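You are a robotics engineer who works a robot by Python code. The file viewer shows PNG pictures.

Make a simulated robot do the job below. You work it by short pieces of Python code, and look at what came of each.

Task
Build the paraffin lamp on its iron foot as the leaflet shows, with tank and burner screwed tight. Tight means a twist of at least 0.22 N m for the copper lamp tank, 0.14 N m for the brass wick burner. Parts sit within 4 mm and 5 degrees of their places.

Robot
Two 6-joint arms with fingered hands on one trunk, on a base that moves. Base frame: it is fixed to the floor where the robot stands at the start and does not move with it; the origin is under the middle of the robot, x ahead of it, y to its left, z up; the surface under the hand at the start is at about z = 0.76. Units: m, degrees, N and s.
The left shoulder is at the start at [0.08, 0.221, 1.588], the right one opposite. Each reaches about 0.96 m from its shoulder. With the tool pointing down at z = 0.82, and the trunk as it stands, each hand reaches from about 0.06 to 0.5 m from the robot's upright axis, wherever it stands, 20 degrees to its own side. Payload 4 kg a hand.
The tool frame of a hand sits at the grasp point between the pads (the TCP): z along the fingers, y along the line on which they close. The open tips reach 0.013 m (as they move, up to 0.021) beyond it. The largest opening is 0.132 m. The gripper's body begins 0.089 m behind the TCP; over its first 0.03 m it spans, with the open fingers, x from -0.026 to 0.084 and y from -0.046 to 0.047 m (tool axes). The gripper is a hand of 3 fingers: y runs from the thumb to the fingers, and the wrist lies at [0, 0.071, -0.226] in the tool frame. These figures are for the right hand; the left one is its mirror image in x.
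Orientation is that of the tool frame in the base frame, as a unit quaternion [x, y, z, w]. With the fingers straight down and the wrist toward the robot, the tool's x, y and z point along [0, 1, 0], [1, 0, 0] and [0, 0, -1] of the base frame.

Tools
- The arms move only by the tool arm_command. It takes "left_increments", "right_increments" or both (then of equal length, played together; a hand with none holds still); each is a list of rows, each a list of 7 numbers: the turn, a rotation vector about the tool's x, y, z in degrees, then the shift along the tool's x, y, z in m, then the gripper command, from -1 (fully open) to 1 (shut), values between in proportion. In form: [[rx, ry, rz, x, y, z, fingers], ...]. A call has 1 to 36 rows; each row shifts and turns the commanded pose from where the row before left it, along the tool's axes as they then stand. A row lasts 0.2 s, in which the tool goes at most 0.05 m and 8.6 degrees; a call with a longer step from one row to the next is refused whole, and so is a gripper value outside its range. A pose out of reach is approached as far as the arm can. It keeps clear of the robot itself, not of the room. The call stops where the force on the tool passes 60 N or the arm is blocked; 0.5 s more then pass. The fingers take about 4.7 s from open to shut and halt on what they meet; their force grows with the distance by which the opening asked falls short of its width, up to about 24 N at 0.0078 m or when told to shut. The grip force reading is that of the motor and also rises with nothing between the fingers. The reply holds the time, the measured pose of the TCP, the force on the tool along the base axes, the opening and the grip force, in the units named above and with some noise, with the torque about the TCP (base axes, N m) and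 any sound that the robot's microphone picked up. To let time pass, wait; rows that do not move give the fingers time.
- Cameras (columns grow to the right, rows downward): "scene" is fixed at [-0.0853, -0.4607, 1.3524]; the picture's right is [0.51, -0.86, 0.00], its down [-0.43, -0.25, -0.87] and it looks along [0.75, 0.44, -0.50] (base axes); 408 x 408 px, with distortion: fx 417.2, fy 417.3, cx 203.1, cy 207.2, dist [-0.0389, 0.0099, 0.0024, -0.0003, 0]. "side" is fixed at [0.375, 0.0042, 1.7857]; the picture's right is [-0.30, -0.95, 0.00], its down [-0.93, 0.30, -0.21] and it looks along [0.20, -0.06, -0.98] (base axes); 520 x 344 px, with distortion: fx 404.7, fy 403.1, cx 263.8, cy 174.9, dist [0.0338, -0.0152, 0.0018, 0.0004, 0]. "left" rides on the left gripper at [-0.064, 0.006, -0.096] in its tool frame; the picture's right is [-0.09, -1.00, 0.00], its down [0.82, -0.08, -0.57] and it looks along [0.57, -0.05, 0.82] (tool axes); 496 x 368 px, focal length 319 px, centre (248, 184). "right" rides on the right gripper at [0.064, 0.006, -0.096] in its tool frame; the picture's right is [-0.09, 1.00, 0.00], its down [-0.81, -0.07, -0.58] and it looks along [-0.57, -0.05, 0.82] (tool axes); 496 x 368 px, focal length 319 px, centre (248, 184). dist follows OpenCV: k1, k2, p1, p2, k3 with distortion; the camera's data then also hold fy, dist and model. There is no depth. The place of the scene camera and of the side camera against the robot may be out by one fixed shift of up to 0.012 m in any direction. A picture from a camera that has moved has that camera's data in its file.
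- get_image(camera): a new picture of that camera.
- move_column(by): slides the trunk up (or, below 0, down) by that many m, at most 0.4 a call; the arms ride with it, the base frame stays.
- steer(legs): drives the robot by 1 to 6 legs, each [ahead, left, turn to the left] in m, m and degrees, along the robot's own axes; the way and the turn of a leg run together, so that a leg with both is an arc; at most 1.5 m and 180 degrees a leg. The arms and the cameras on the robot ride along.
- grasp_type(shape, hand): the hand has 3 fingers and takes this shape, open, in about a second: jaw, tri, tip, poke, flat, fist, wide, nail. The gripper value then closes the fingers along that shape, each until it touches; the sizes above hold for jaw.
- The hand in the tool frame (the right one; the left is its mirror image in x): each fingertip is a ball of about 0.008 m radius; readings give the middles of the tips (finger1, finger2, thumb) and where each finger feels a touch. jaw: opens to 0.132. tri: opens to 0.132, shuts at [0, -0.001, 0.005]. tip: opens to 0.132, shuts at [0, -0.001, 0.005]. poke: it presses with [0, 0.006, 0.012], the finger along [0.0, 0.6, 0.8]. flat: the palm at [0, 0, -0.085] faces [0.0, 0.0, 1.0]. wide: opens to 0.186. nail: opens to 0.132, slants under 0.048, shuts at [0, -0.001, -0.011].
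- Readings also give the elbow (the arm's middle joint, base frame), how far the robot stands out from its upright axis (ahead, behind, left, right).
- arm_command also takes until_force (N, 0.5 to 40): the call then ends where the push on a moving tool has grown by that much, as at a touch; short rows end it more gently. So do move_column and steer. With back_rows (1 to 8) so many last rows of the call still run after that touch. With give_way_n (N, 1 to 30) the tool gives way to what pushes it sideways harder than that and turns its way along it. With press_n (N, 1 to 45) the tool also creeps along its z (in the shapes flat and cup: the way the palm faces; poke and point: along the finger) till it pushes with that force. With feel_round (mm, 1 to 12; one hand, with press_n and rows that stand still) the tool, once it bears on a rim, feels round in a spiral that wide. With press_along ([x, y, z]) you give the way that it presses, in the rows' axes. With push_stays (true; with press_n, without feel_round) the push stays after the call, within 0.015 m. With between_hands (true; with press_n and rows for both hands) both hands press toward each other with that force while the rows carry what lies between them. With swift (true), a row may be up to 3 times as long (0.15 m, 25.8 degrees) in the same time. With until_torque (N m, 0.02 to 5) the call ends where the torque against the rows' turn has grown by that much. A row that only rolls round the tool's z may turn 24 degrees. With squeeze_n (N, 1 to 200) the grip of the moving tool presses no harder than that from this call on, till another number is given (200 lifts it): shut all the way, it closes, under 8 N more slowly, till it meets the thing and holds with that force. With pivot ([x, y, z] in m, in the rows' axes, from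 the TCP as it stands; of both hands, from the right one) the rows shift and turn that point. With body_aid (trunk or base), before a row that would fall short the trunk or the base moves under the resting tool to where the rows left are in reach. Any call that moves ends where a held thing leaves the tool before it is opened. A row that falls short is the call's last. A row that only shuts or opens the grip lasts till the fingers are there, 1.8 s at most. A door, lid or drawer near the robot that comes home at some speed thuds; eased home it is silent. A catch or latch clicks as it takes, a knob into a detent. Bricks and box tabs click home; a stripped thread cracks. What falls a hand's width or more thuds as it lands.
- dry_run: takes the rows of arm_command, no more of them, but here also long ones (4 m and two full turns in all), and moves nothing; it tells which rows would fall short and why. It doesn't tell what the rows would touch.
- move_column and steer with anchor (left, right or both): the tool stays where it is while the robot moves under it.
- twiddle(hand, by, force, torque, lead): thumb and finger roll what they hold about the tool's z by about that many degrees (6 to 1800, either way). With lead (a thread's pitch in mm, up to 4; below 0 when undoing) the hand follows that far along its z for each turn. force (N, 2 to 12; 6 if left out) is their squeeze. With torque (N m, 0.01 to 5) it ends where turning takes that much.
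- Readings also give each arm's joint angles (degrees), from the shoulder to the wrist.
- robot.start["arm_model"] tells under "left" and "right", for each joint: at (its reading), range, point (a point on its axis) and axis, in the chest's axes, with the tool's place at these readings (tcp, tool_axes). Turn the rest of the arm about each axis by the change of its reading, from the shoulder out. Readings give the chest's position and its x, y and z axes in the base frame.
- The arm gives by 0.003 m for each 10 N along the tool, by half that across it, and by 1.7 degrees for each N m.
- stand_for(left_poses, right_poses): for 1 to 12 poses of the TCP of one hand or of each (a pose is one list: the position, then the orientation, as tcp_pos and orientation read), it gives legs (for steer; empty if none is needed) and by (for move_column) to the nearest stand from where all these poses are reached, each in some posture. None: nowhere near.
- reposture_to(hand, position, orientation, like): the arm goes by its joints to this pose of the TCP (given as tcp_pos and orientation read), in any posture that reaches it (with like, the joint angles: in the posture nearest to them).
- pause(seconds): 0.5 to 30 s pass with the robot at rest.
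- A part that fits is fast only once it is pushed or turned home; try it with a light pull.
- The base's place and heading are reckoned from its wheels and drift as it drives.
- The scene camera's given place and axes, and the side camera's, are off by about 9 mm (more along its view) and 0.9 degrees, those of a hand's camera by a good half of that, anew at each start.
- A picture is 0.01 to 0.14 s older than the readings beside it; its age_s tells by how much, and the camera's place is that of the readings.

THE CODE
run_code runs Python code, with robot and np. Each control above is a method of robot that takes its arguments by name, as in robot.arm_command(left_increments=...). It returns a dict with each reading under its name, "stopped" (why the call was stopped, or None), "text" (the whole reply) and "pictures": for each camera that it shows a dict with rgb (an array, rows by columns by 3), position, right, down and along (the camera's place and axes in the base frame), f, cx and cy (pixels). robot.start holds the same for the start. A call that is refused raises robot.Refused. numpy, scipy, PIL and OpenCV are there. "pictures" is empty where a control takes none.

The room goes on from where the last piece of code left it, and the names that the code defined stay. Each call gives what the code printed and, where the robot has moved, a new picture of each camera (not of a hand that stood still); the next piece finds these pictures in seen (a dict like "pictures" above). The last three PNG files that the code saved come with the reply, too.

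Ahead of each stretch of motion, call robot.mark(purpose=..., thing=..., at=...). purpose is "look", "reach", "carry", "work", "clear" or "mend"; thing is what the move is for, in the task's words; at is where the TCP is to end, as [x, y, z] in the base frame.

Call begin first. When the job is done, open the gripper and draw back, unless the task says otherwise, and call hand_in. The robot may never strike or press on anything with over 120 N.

Request:
begin()

```text
The code runs in /workdir/runs/start0.
clock: 0.0
left_tcp_pos: [0.5974, 0.2201, 0.9759]
left_orientation: [0.707, 0.707, 0.002, 0.0]
left_ft_force: [-0.2, -0.5, 0.7]
left_moment: [-0.01, -0.02, 0.0]
left_width: 0.1319
left_grip_force: 0.0
left_shape: jaw
left_fingertips: [[-0.0129, 0.074, 0.0057], [0.0122, 0.0738, 0.0051], [0.0002, -0.0751, 0.0035]]
left_joint angles: [0.7, 40.5, 0.0, 33.6, -0.2, -114.3, -0.9]
left_elbow: [0.3489, 0.2227, 1.3273]
right_tcp_pos: [0.5758, -0.3595, 0.9736]
right_orientation: [0.707, 0.707, 0.002, 0.002]
right_ft_force: [-0.1, 0.3, 0.0]
right_moment: [-0.01, 0.01, 0.0]
right_width: 0.132
right_grip_force: 0.0
right_shape: jaw
right_fingertips: [[0.0118, 0.074, 0.0051], [-0.0113, 0.0737, 0.0056], [0.0002, -0.0748, 0.0041]]
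right_joint angles: [12.8, 38.0, 0.0, 38.5, -9.4, -115.4, -13.8]
right_elbow: [0.3326, -0.2768, 1.3139]
trunk travel left (down, up): [-0.84, 0.0]
robot x, y, heading: [0.0026, -0.0009, -0.1]
stands out: [0.722, 0.291, 0.29, 0.406]
chest position: [-0.0046, -0.0114, 1.5881]
chest axes: [[1.0, 0.0, 0.0032], [0.0, 1.0, 0.0071], [-0.0032, -0.0071, 1.0]]
at 0 s; pictures: scene, right, left, side
```

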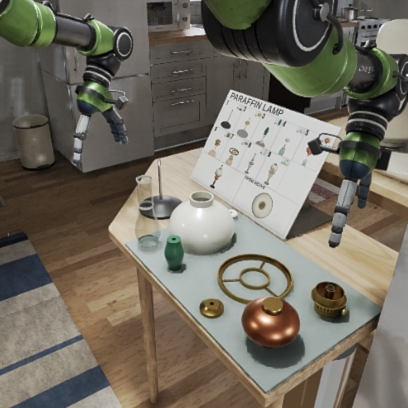

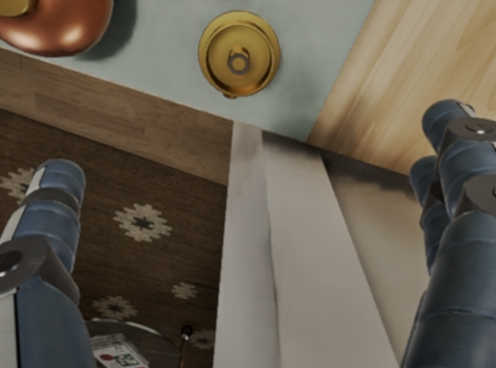

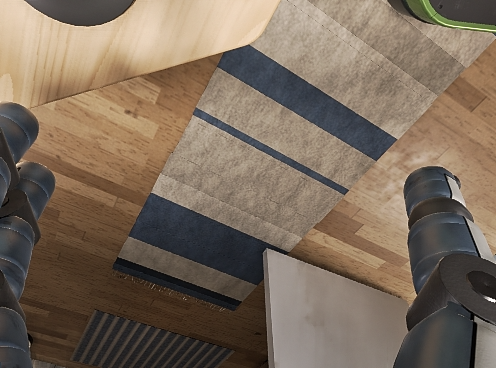

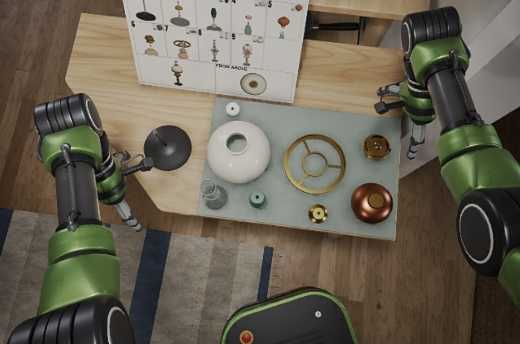

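```python
from PIL import Image
import cv2
print(robot.start.keys())
print(robot.start['arm_model'])
P=robot.start['pictures']
for k,v in P.items():
    print(k,{a:(b if a!='rgb' else b.shape) for a,b in v.items()})
def crop(img,box,s,name):
    im=Image.fromarray(img).crop(box); im=im.resize((int(im.width*s),int(im.height*s)),Image.LANCZOS); im.save(name)
crop(P['scene']['rgb'],(180,80,350,250),6,'a.png')
crop(P['side']['rgb'],(115,0,320,110),6,'b.png')
crop(P['side']['rgb'],(130,85,410,250),4.5,'c.png')
```

```text
dict_keys(['stopped', 'text', 'clock', 'left_tcp_pos', 'left_orientation', 'left_ft_force', 'left_moment', 'left_width', 'left_grip_force', 'left_shape', 'left_fingertips', 'left_joint angles', 'left_elbow', 'right_tcp_pos', 'right_orientation', 'right_ft_force', 'right_moment', 'right_width', 'right_grip_force', 'right_shape', 'right_fingertips', 'right_joint angles', 'right_elbow', 'trunk travel left (down, up)', 'robot x, y, heading', 'stands out', 'chest position', 'chest axes', 'pictures', 'arm_model'])
{'left': {'at': [0.71, 40.51, 0.0, 33.63, -0.21, -114.27, -0.86], 'range': [[-107.0, 107.0], [-66.0, 124.0], [0.0, 0.0], [2.0, 147.0], [-164.0, 164.0], [-115.0, 115.0], [-172.0, 172.0]], 'point': [[0.0853, 0.2328, 0.1009], [0.085, 0.2321, -0.0027], [0.1578, 0.2324, -0.0885], [0.3566, 0.2336, -0.264], [0.4513, 0.2343, -0.3308], [0.6748, 0.2366, -0.395], [0.6295, 0.2359, -0.4484]], 'axis': [[0.0032, 0.0071, 1.0], [0.0123, -0.9999, 0.007], [0.0, 0.0, 0.0], [0.0123, -0.9999, 0.007], [-0.961, -0.0099, 0.2763], [0.0113, -0.9999, 0.0036], [0.6469, 0.0101, 0.7625]], 'slides': [False, False, False, False, False, False, False], 'tcp': [0.6029, 0.2336, -0.6202], 'tool_axes': [[0.0001, 0.9999, -0.0132], [1.0, -0.0001, -0.0054], [-0.0054, -0.0132, -0.9999]]}, 'right':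 {'at': [12.83, 38.02, 0.0, 38.51, -9.43, -115.39, -13.77], 'range': [[-107.0, 107.0], [-66.0, 124.0], [0.0, 0.0], [2.0, 147.0], [-164.0, 164.0], [-115.0, 115.0], [-172.0, 172.0]], 'point': [[0.0853, -0.2089, 0.104], [0.085, -0.2096, 0.0004], [0.1523, -0.2256, -0.0883], [0.3385, -0.2695, -0.272], [0.4335, -0.2916, -0.3346], [0.6538, -0.3422, -0.3891], [0.6087, -0.343, -0.4426]], 'axis': [[-0.0032, -0.0071, -1.0], [-0.2221, -0.975, 0.0076], [0.0, 0.0, 0.0], [-0.2221, -0.975, 0.0076], [0.9475, -0.2176, -0.2343], [-0.1813, -0.9692, 0.1668], [-0.6442, -0.0111, -0.7647]], 'slides': [False, False, False, False, False, False, False], 'tcp': [0.5827, -0.3454, -0.6145], 'tool_axes': [[-0.0007, 0.9999, -0.0139], [1.0, 0.0006, -0.0019], [-0.0019, -0.0139, -0.9999]]}}
scene {'position': array([-0.0853, -0.4607,  1.3524]), 'right': array([ 0.5106, -0.8598,  0.    ]), 'down': array([-0.4259, -0.2529, -0.8687]), 'along': array([ 0.747 ,  0.4435, -0.4953]), 'f': 417.2, 'cx': 203.1, 'cy': 207.2, 'fy': 417.3, 'dist': array([-0.0389,  0.0099,  0.0024, -0.0003,  0.    ]), 'model': 'radial', 'age_s': 0.098, 'rgb': (408, 408, 3)}
right {'position': array([ 0.5815, -0.2952,  1.0698]), 'right': array([ 0.9958, -0.0912,  0.0035]), 'down': array([-0.0766, -0.8141,  0.5757]), 'along': array([-0.0497, -0.5736, -0.8176]), 'f': 318.6, 'cx': 248.0, 'cy': 184.0, 'age_s': 0.026, 'rgb': (368, 496, 3)}
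left {'position': array([0.6021, 0.1567, 1.0737]), 'right': array([-0.9957, -0.0921, -0.0026]), 'down': array([-0.0768,  0.8141,  0.5756]), 'along': array([-0.0509,  0.5734, -0.8177]), 'f': 318.6, 'cx': 248.0, 'cy': 184.0, 'age_s': 0.038, 'rgb': (368, 496, 3)}
side {'position': array([0.375 , 0.0042, 1.7857]), 'right': array([-0.3045, -0.9525,  0.    ]), 'down': array([-0.9314,  0.2978, -0.2095]), 'along': array([ 0.1995, -0.0638, -0.9778]), 'f': 404.7, 'cx': 263.8, 'cy': 174.9, 'fy': 403.1, 'dist': array([ 0.0338, -0.0152,  0.0018,  0.0004,  0.    ]), 'model': 'radial', 'age_s': 0.078, 'rgb': (344, 520, 3)}
at 0 s; pictures: a.png, b.png, c.png
```

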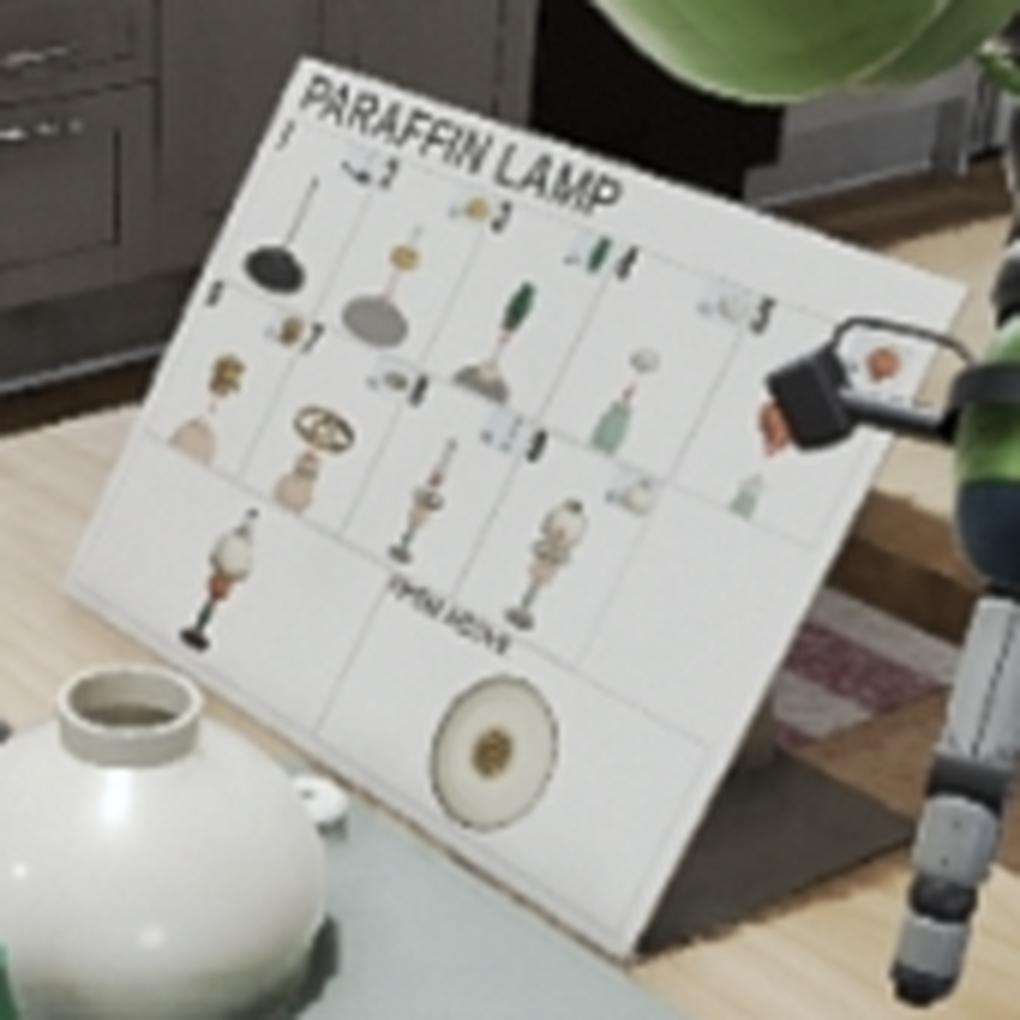

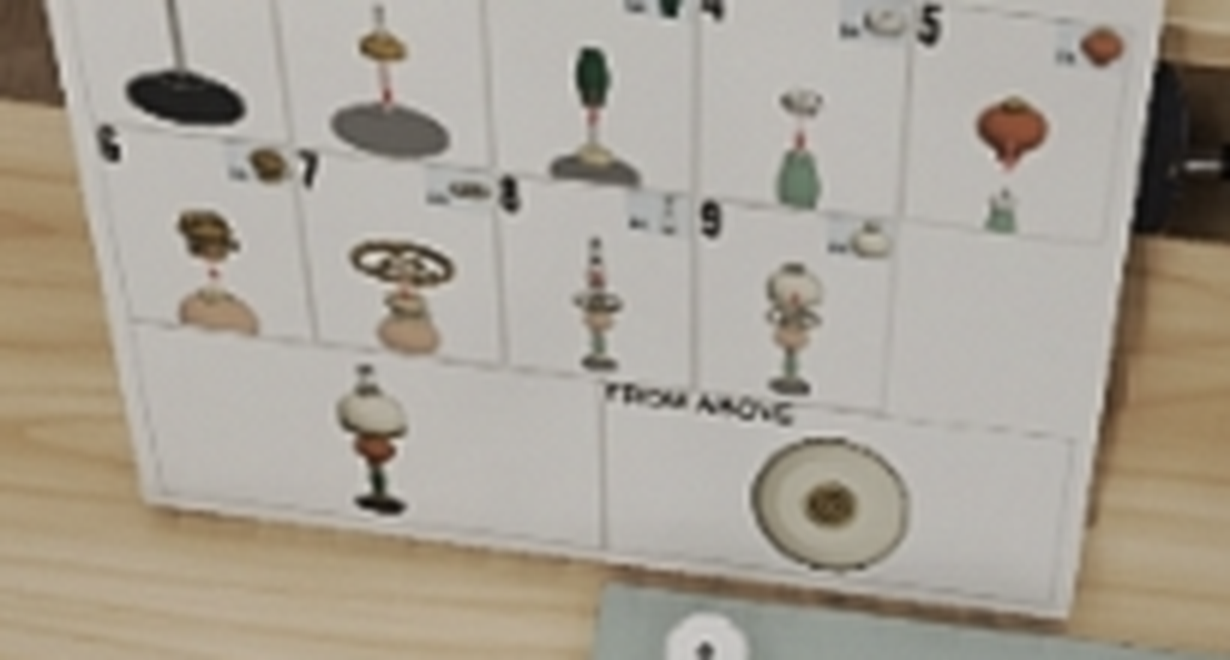

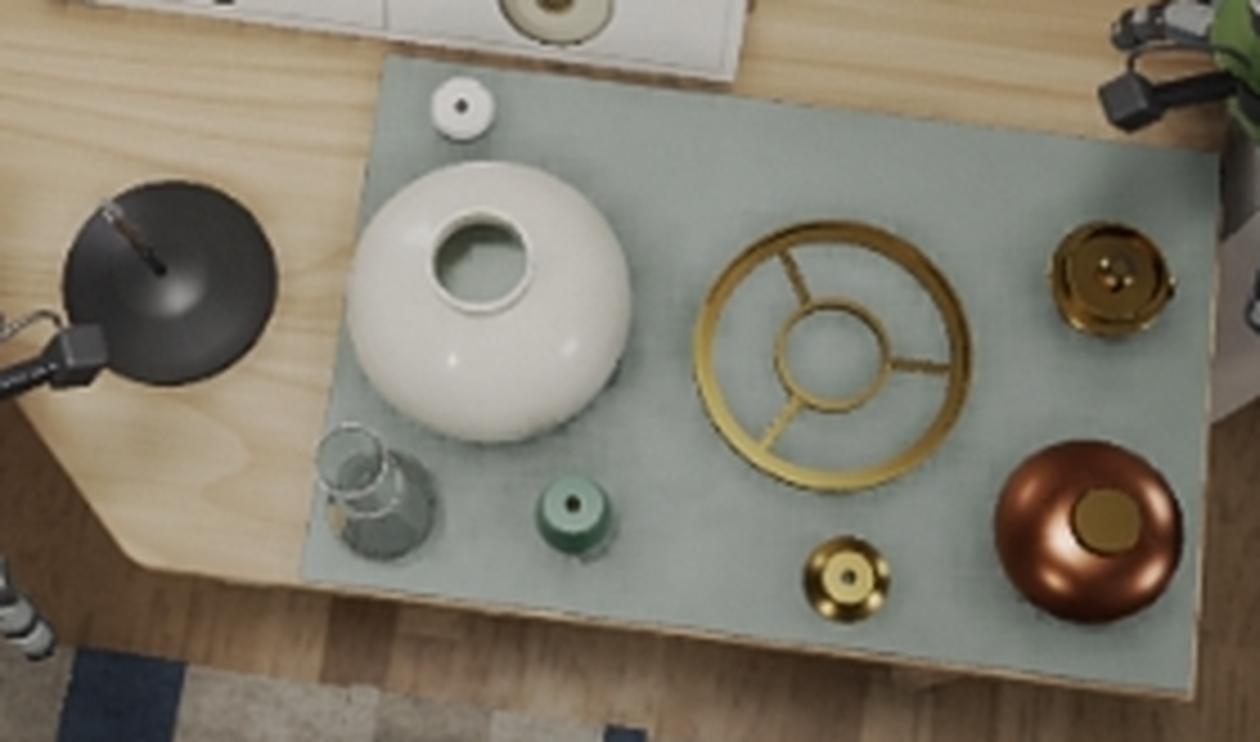

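```python
def avg(cam,n=12):
    ims=[];
    for i in range(n):
        r=robot.get_image(camera=cam)
        p=r['pictures'][cam] if 'pictures' in r else r
        ims.append(p['rgb'].astype(float))
    p=dict(p); p['rgb']=np.clip(np.mean(ims,0)+.5,0,255).astype(np.uint8); p['f32']=np.mean(ims,0)
    return p
A={c:avg(c) for c in ['scene','side','right','left']}
print(robot.get_image(camera='side').keys())
crop(A['scene']['rgb'],(110,145,260,295),8,'a.png')
crop(A['scene']['rgb'],(190,230,370,370),7,'b.png')
crop(A['side']['rgb'],(115,0,320,110),7,'c.png')
```

```text
dict_keys(['stopped', 'text', 'taken', 'pictures'])
at 0 s; pictures: a.png, b.png, c.png
```

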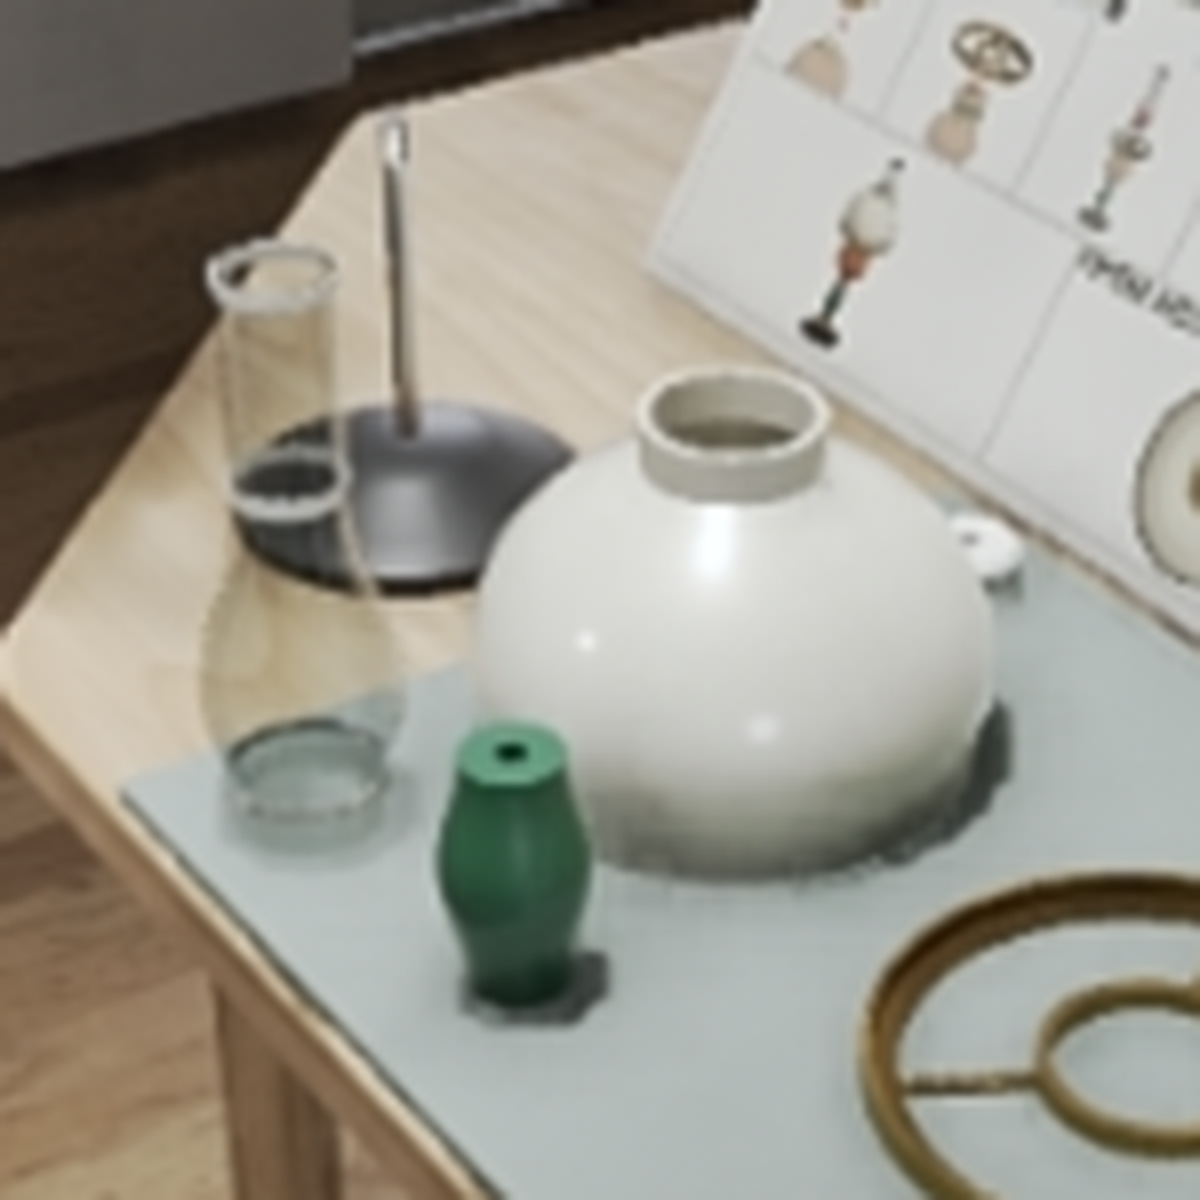

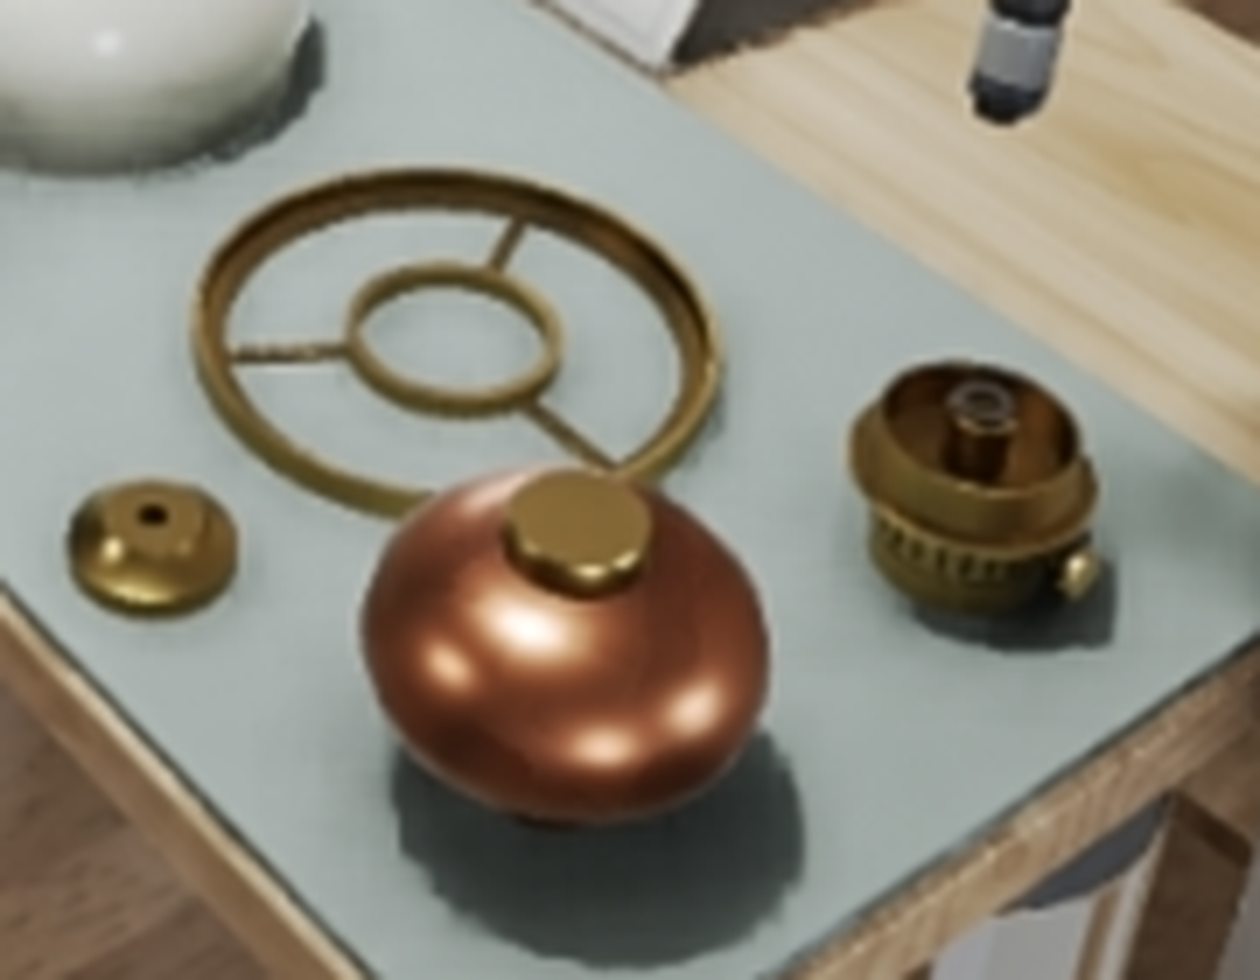

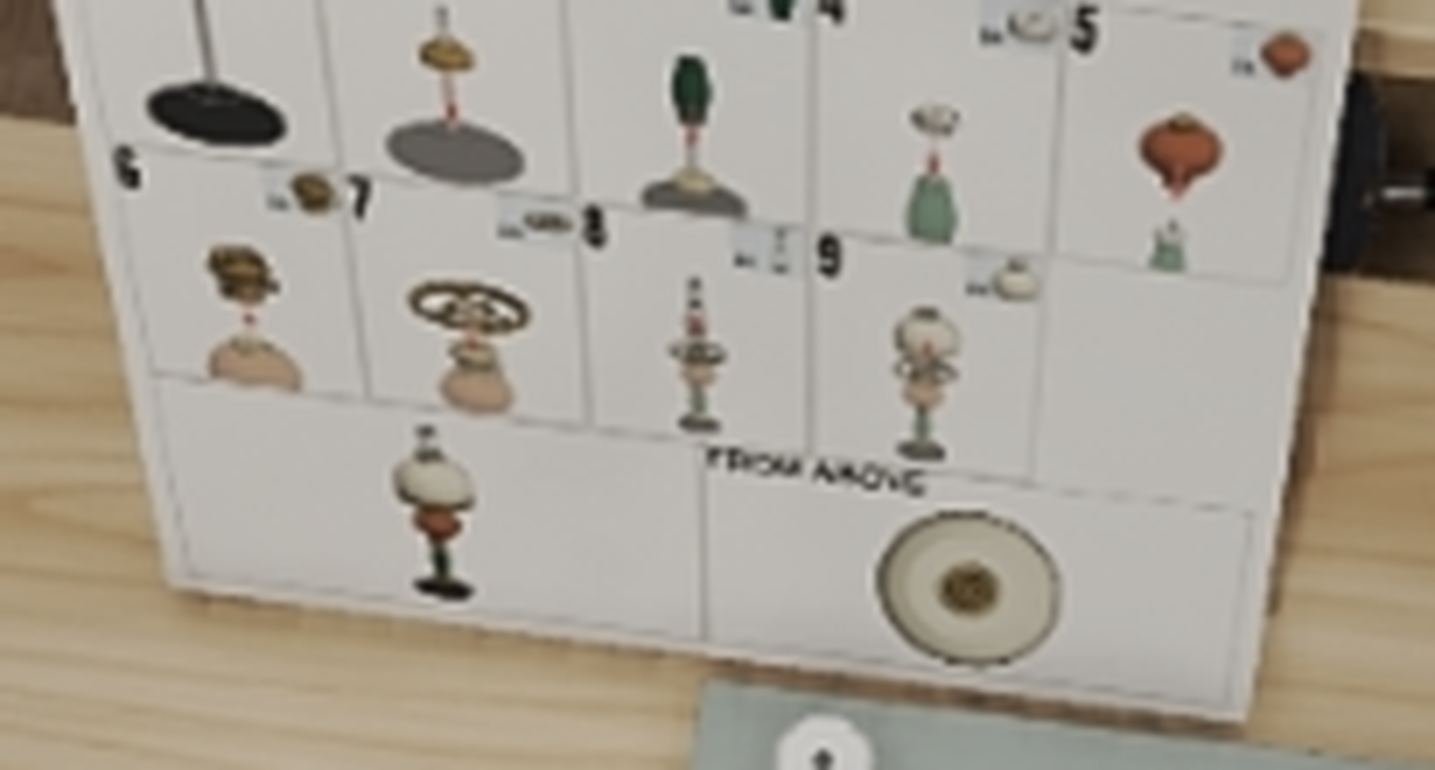

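```python
from scipy.spatial.transform import Rotation as Rot
from scipy.optimize import least_squares
np.set_printoptions(precision=4,suppress=True,linewidth=150)
def camR(p):
    M=np.array([p['right'],p['down'],p['along']]).T
    U,_,Vt=np.linalg.svd(M); return U@Vt
def Kof(p): return np.array([[p['f'],0,p['cx']],[0,p.get('fy',p['f']),p['cy']],[0,0,1.]]), np.array(p.get('dist',np.zeros(5)),float)
def ray(p,uv):
    K,D=Kof(p); x=cv2.undistortPoints(np.array([[uv]],float),K,D)[0,0]
    d=camR(p)@np.array([x[0],x[1],1]); return np.array(p['position'],float),d/np.linalg.norm(d)
def proj(p,X):
    X=np.atleast_2d(np.array(X,float)); K,D=Kof(p); c=(X-p['position'])@camR(p)
    x=c[:,0]/c[:,2]; y=c[:,1]/c[:,2]; r2=x*x+y*y; k=1+D[0]*r2+D[1]*r2**2
    xd=x*k+2*D[2]*x*y+D[3]*(r2+2*x*x); yd=y*k+D[2]*(r2+2*y*y)+2*D[3]*x*y
    return np.c_[K[0,0]*xd+K[0,2],K[1,1]*yd+K[1,2]]
def tri(obs):
    Am=np.zeros((3,3));b=np.zeros(3);rs=[ray(p,uv) for p,uv in obs]
    for o,d in rs:
        M=np.eye(3)-np.outer(d,d);Am+=M;b+=M@o
    X=np.linalg.solve(Am,b)
    return X,[round(float(np.linalg.norm(np.cross(X-o,d))),4) for o,d in rs]
def onz(p,uv,z):
    o,d=ray(p,uv); return o+d*(z-o[2])/d[2]
F={'rodtop':((159.4,160.3),(154.4,131.7)),'rodbase':((160.9,199.4),(165.8,145.2)),'green':((173.9,238.9),(257.1,197)),'white':((231.1,212.4),(232.4,108.3)),
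'shade':((201.6,196.5),(236.9,143.2)),'chim':((144.1,179.1),(208,187.2)),'brass':((211.9,303.4),(318.4,213.2)),'tank':((272.6,304.1),(376,200.8)),'wick':((330.1,287.9),(377.8,145)),'ring':((255,277.6),(315.1,163.9)),'matNL':((125.25,244),(197.3,213.4))}
for k,(a,b) in F.items(): print(k,*tri([(A['scene'],a),(A['side'],b)]))
crop(A['side']['rgb'],(130,90,290,230),8,'a.png')
crop(A['side']['rgb'],(275,110,435,250),8,'b.png')
crop(A['right']['rgb'],(0,0,400,200),3.5,'c.png')
```

```text
rodtop [0.7204 0.1503 0.9204] [0.0, 0.0]
rodbase [0.7232 0.1529 0.8025] [0.0014, 0.0014]
green [ 0.5209 -0.0267  0.8504] [0.0012, 0.0012]
white [ 0.7722 -0.0373  0.7928] [0.0005, 0.0005]
shade [ 0.6483 -0.0193  0.8925] [0.0016, 0.0016]
chim [0.5547 0.0689 0.9552] [0.0002, 0.0002]
brass [ 0.4468 -0.1616  0.789 ] [0.0027, 0.0027]
tank [ 0.4295 -0.2873  0.8596] [0.0042, 0.0042]
wick [ 0.56   -0.3528  0.8267] [0.005, 0.005]
ring [ 0.5693 -0.1973  0.7813] [0.003, 0.003]
matNL [0.5373 0.1277 0.7733] [0.0011, 0.0011]
at 0 s; pictures: a.png, b.png, c.png
```

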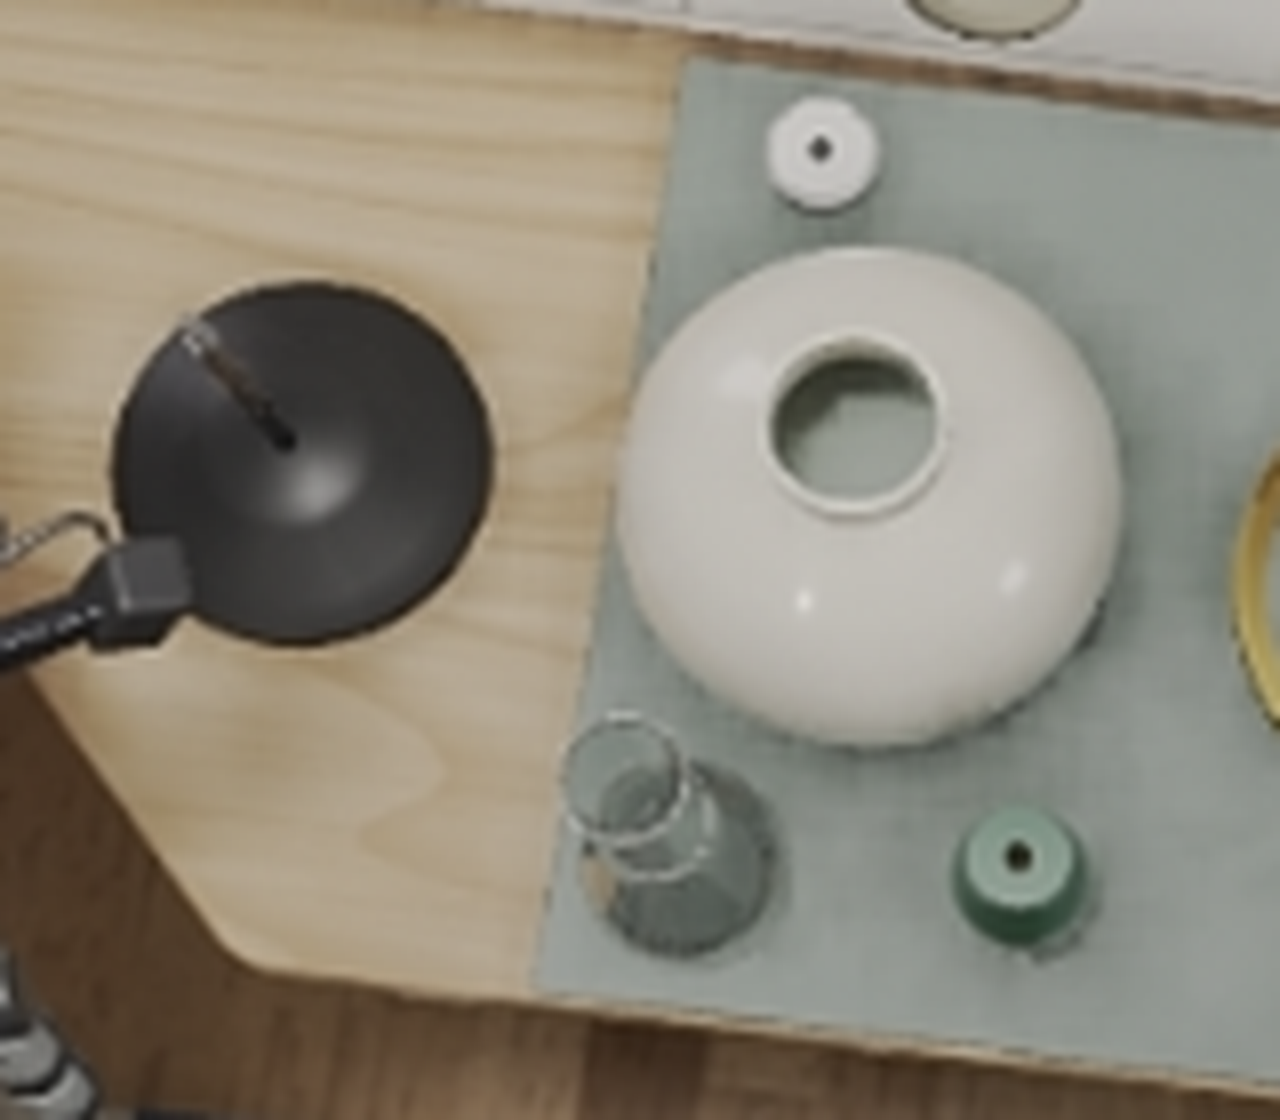

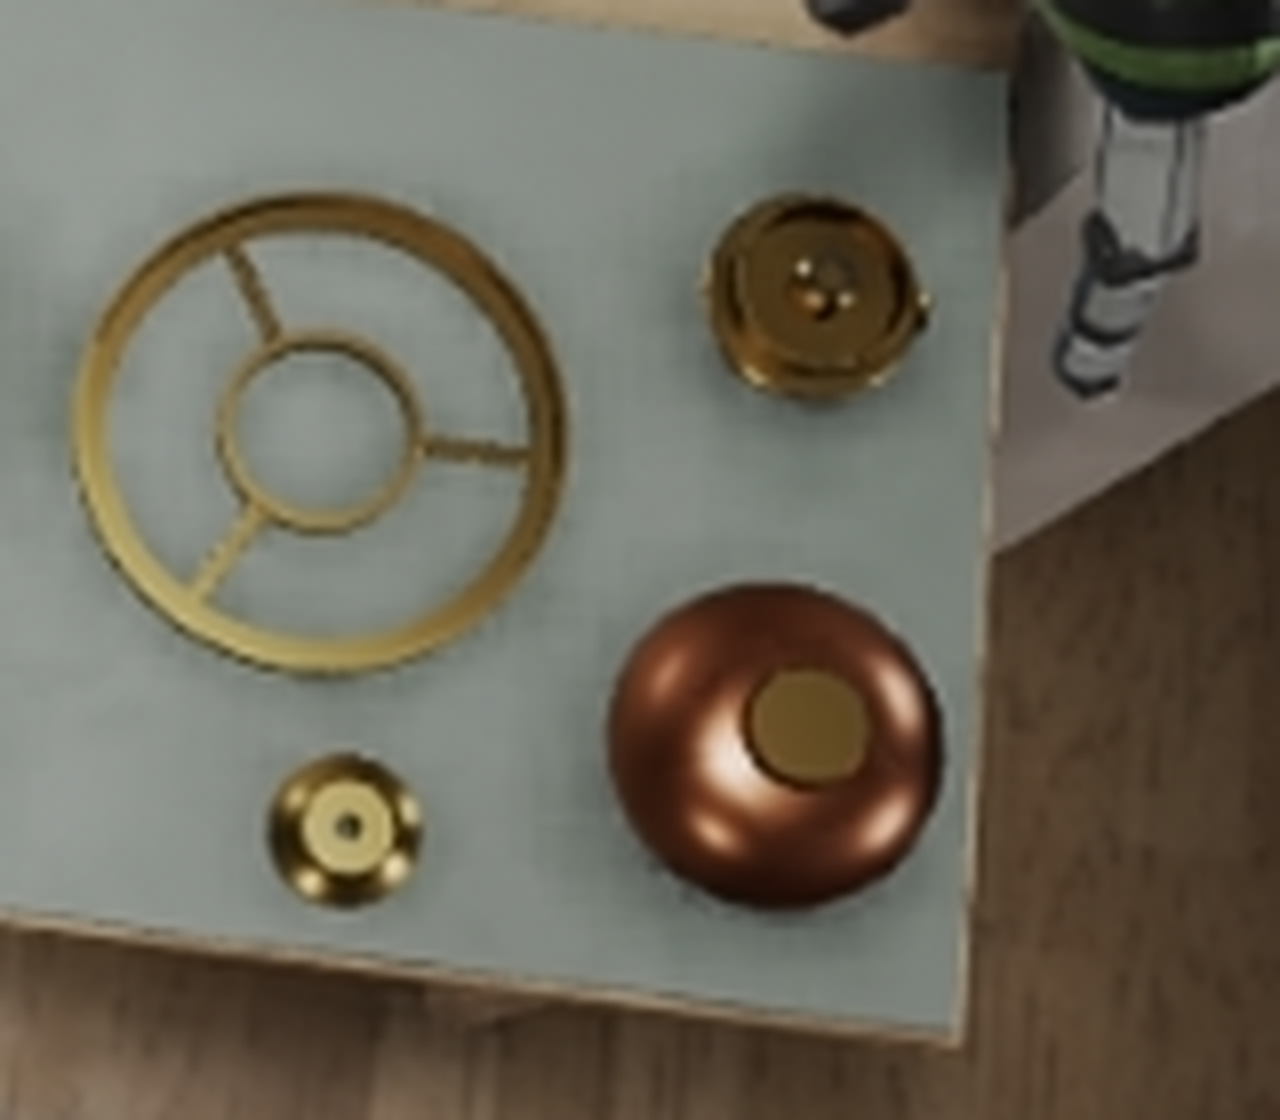

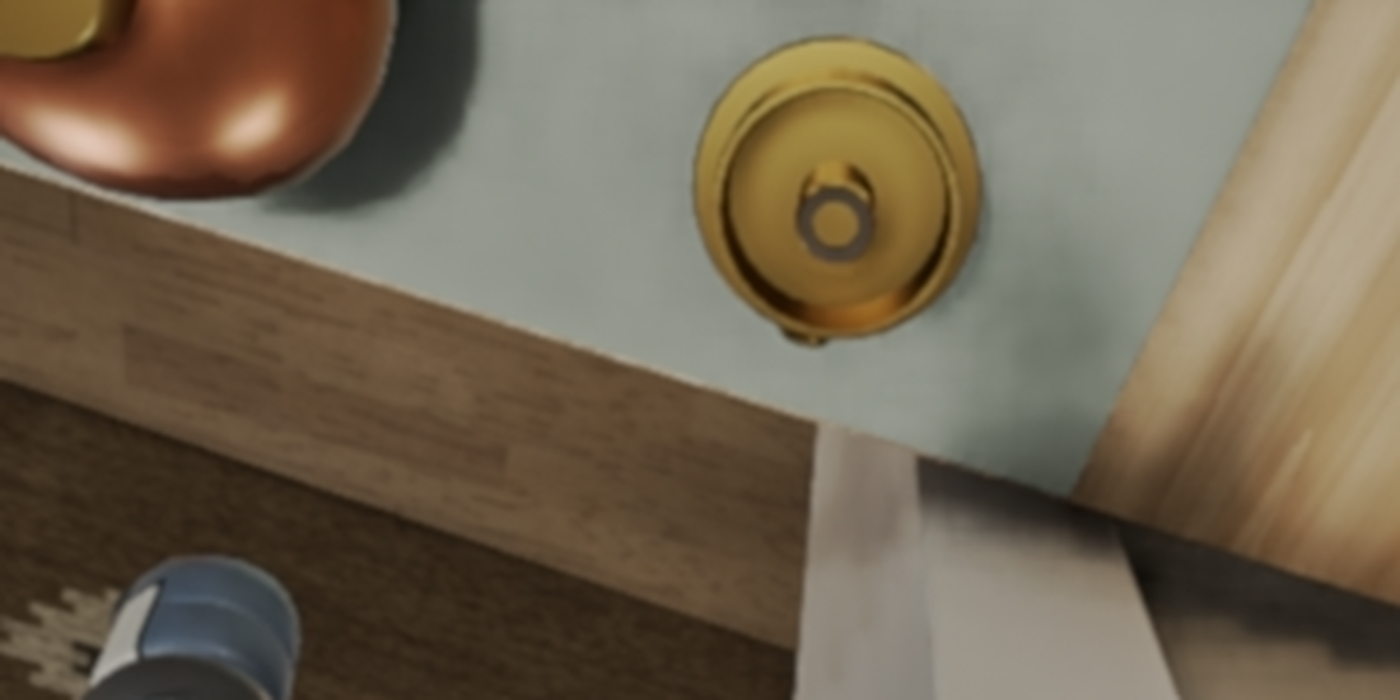

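```python
S0=robot.start; AM=S0['arm_model']
def fk_chest(h,q):
    m=AM[h]; R=np.eye(3); t=np.zeros(3); pts=[]
    for i in range(7):
        a=np.array(m['axis'][i]); p=np.array(m['point'][i]); pts.append(R@p+t)
        if np.linalg.norm(a)<.5: continue
        Ri=Rot.from_rotvec(a/np.linalg.norm(a)*np.radians(q[i]-m['at'][i])).as_matrix()
        t=R@(p-Ri@p)+t; R=R@Ri
    return R@np.array(m['tcp'])+t, R@np.array(m['tool_axes']).T, pts
def Rdown(psi):
    c,s=np.cos(np.radians(psi)),np.sin(np.radians(psi)); return np.array([[-s,c,0],[c,s,0],[0,0,-1.]]).T
def chest(bx=0,by=0,th=0,dz=0):
    Rz=Rot.from_euler('z',th,degrees=True).as_matrix()
    return Rz@np.array(S0['chest position'])+[bx,by,dz], Rz@np.array(S0['chest axes']).T
IDX=[0,1,3,4,5,6]
def ik(h,p,R,ch,q0):
    pc=ch[1].T@(np.array(p)-ch[0]); Rc=ch[1].T@R; q=np.array(q0,float); m=AM[h]
    for it in range(60):
        t,Rr,pts=fk_chest(h,q); e=np.r_[pc-t,Rot.from_matrix(Rc@Rr.T).as_rotvec()*.3]
        if np.linalg.norm(e)<1e-4: break
        J=[];Ra=np.eye(3)
        for i in IDX:
            a0=np.array(m['axis'][i]); a=Ra@a0; J.append(np.r_[np.cross(a,t-pts[i]),a*.3]); Ra=Ra@Rot.from_rotvec(a0*np.radians(q[i]-m['at'][i])).as_matrix()
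        J=np.array(J).T; dq=np.linalg.solve(J.T@J+1e-4*np.eye(6),J.T@e); dq*=min(1,.4/np.abs(dq).max())
        q[IDX]+=np.degrees(dq); q[3]=max(q[3],13)
    rg=np.array(m['range']); mar=np.minimum(q-rg[:,0],rg[:,1]-q)[IDX].min()
    return q,np.linalg.norm(e),mar
def yawmap(h,p,ch,step=15,show=False):
    out={}
    for sg in (1,-1):
        q=np.array(AM[h]['at'],float)
        for psi in range(0,sg*226,sg*step):
            q,e,m=ik(h,p,Rdown(psi),ch,q); out[psi]=(q.copy(),e,m)
    if show:
        for k in sorted(out): print(k,out[k][0].round(0),round(out[k][1],4))
    return ''.join(('r' if out[k][1]>1e-3 else ('#' if out[k][2]>2 else '.'))+('|' if k%90==0 else '') for k in sorted(out))
TG={'brass':(0.447,-0.162,0.785),'green':(0.521,-0.027,0.82),'white':(0.772,-0.037,0.79),'tank':(0.43,-0.287,0.82),'burner':(0.56,-0.353,0.82),'ring':(0.569,-0.197,0.785),'chim':(0.555,0.069,0.93),'shade':(0.648,-0.019,0.89),
'L.82':(0.72,0.15,0.82),'L.96':(0.72,0.15,0.96),'L1.05':(0.72,0.15,1.05),'L1.22':(0.72,0.15,1.22),'L1.36':(0.72,0.15,1.36)}
for st in [(0,0,0,0),(0,0,0,-0.2),(0.15,0.1,0,0),(0.15,0.1,0,-0.15)]:
    print(st)
    for k,p in TG.items(): print('%7s'%k,'L',yawmap('left',p,chest(*st)),' R',yawmap('right',p,chest(*st)))
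for uv in [(310,287),(222,335),(355,335),(240,308)]: print(onz(A['side'],uv,0.3))
for uv in [(154,402)]: print('leg',onz(A['scene'],uv,0.0))
for uv in [(160,210),(395,239),(400,119),(66,80),(80,14)]: print('table',onz(A['side'],uv,0.765))
```

```text
(0, 0, 0, 0)
  brass L rrrr|rrrrrr|rrrrrr|rrrrrr|rrrrrr|rrr  R ....|######|####rr|rr####|######|...
  green L ..##|##rrrr|rrrrrr|rrrrr#|###...|..r  R ....|.#####|#rrrrr|rrrrrr|rr####|#..
  white L rrrr|rrrrrr|rrrrrr|rrrrrr|rrrrrr|rrr  R rrrr|rrrrrr|rrrrrr|rrrrrr|rrrrrr|rrr
   tank L rrrr|rrrrrr|rrrrrr|rrrrrr|rrrrrr|rrr  R ...#|######|######|######|#####.|...
 burner L rrrr|rrrrrr|rrrrrr|rrrrrr|rrrrrr|rrr  R ...#|###rrr|rrrrrr|rrrrrr|####..|...
   ring L rrrr|rrrrrr|rrrrrr|rrrrrr|rrrrrr|rrr  R r...|##rrrr|rrrrrr|rrrrrr|rrr###|..r
   chim L ...#|######|######|######|####..|...  R ....|..####|###rrr|rrrrrr|r#####|#..
  shade L rrrr|rrrrrr|rrrrrr|rrrrrr|rrrrrr|rrr  R rrr.|.##rrr|rrrrrr|rrrrrr|rrrrr#|#..
   L.82 L rrrr|rrrrrr|rrrrrr|rrrrrr|rrrrrr|rrr  R rrrr|rrrrrr|rrrrrr|rrrrrr|rrrrrr|rrr
   L.96 L ...#|##rrrr|rrrrrr|rrrrrr|rr###.|..r  R rrrr|rrrrrr|rrrrrr|rrrrrr|rrrrrr|rrr
  L1.05 L ....|#####r|rrrrrr|rrrrr#|#####.|...  R rrrr|rrrrrr|rrrrrr|rrrrrr|rrrrrr|rrr
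  L1.22 L ....|######|...rrr|r...##|####..|...  R r...|..####|rrrrrr|rrrrrr|rrr###|#..
  L1.36 L ....|####..|......|......|####..|...  R r...|..####|rrrrrr|rrrrrr|rrr###|#..
(0, 0, 0, -0.2)
  brass L .###|######|.....#|######|##....|...  R ....|.#####|#.....|.....#|######|...
  green L ..##|#####.|......|..####|###...|...  R ....|..####|###...|......|######|#..
  white L rrrr|rrrrrr|rrrrrr|rrrrrr|rrrrrr|rrr  R rrrr|rrrrrr|rrrrrr|rrrrrr|rrrrrr|rrr
   tank L ####|###rrr|rrrrrr|r#####|#.....|...  R ...#|######|......|....##|####..|...
 burner L rrrr|rrrrrr|rrrrrr|rrrrrr|rrrrrr|rrr  R ...#|######|......|...###|####..|...
   ring L .###|#rrrrr|rrrrrr|rrrrr#|##....|.rr  R ....|######|##....|...###|#####.|...
   chim L ...#|####..|......|....##|####..|...  R ....|..####|##....|......|.#####|#..
  shade L ...#|######|#rrrrr|r#####|###...|...  R ....|.#####|###..r|rr..##|######|...
   L.82 L ....|####rr|rrrrrr|rrrrrr|#####.|...  R rrrr|rrrrrr|rrrrrr|rrrrrr|rrrrrr|rrr
   L.96 L ....|######|##rrrr|rr####|####..|...  R rr..|..###r|rrrrrr|rrrrrr|rrrr##|#..
  L1.05 L ....|#####.|....rr|.....#|####..|...  R r...|..####|rrrrrr|rrrrrr|rrr###|#..
  L1.22 L ....|####..|......|......|.###..|...  R r...|..####|rrrrrr|rrrrrr|rrr###|#..
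  L1.36 L ....|##....|..rrrr|rr....|..##..|...  R rr..|..###r|rrrrrr|rrrrrr|rrrr##|#..
(0.15, 0.1, 0, 0)
  brass L rrrr|rrrrrr|rrrrrr|rrrrrr|rrrrrr|rrr  R ...#|######|######|######|#####.|...
  green L ####|###rrr|rrrrrr|r#####|##....|...  R ....|.#####|######|######|######|...
  white L rrrr|rrrrrr|rrrrrr|rrrrrr|rrrrrr|rrr  R rrrr|rrrrrr|rrrrrr|rrrrrr|rrrrrr|rrr
   tank L rrrr|rrrrrr|rrrrrr|rrrrrr|rrrrrr|rrr  R .###|######|######|######|###...|...
 burner L rrrr|rrrrrr|rrrrrr|rrrrrr|rrrrrr|rrr  R .###|######|######|######|###...|...
   ring L rrrr|rrrrrr|rrrrrr|rrrrrr|rrrrrr|rrr  R ...#|######|######|######|####..|...
   chim L .###|######|......|######|###...|...  R ....|..####|####..|.....#|######|#..
  shade L .###|###rrr|rrrrrr|rrr###|###...|...  R ....|.#####|######|######|######|...
   L.82 L ..##|##rrrr|rrrrrr|rrrrrr|r###..|..r  R rrrr|rrrrrr|rrrrrr|rrrrrr|rrrrrr|rrr
   L.96 L ...#|######|######|######|####..|...  R ....|..####|###rrr|rrrrr#|######|#..
  L1.05 L ...#|######|......|...###|####..|...  R ....|..####|####..|.....#|######|#..
  L1.22 L ...#|###...|......|.....#|###...|...  R ....|..####|#.....|......|..####|#..
  L1.36 L ...#|......|......|......|..#...|...  R ....|..###.|......|......|....##|...
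(0.15, 0.1, 0, -0.15)
  brass L ####|####rr|rrrr##|######|#.....|...  R ...#|######|#.....|...###|####..|...
  green L .###|####..|......|######|##....|...  R ....|.#####|##....|.....#|######|...
  white L ..#r|rrrrrr|rrrrrr|rrrrrr|rr#..r|rrr  R ....|######|##rrrr|rrrr##|######|...
   tank L ###r|rrrrrr|rrrrrr|rrr###|.....r|rrr  R .###|####..|......|..####|##....|...
 burner L rrrr|rrrrrr|rrrrrr|rrrrrr|rrrrrr|rrr  R ..##|#####.|......|.#####|###...|...
   ring L ###r|rrrrrr|rrrrrr|rrrr##|#....r|rrr  R ...#|######|#.....|..####|####..|...
   chim L ..##|###...|......|...###|##....|...  R ....|..####|#.....|......|..####|#..
  shade L .###|#####.|......|.#####|##....|...  R ....|.#####|#.....|......|######|...
   L.82 L ...#|######|##....|######|####..|...  R ....|..####|####rr|rrrrr#|######|#..
   L.96 L ...#|#####.|......|....##|####..|...  R ....|..####|##....|......|.#####|#..
  L1.05 L ...#|###...|......|.....#|###...|...  R ....|..####|#.....|......|..####|#..
  L1.22 L ....|......|......|......|......|...  R ....|..##..|......|......|....##|...
  L1.36 L ....|......|......|......|......|...  R ....|......|......|......|......|...
[ 0.2417 -0.1244  0.3   ]
[0.1838 0.2163 0.3   ]
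[ 0.0454 -0.2192  0.3   ]
[0.2493 0.1317 0.3   ]
leg [0.6437 0.1783 0.    ]
table [0.5765 0.2151 0.765 ]
table [ 0.3287 -0.3229  0.765 ]
table [ 0.6185 -0.4522  0.765 ]
table [0.9965 0.3655 0.765 ]
table [1.1803 0.2863 0.765 ]
at 0 s; pictures: none, as the robot has not moved
```

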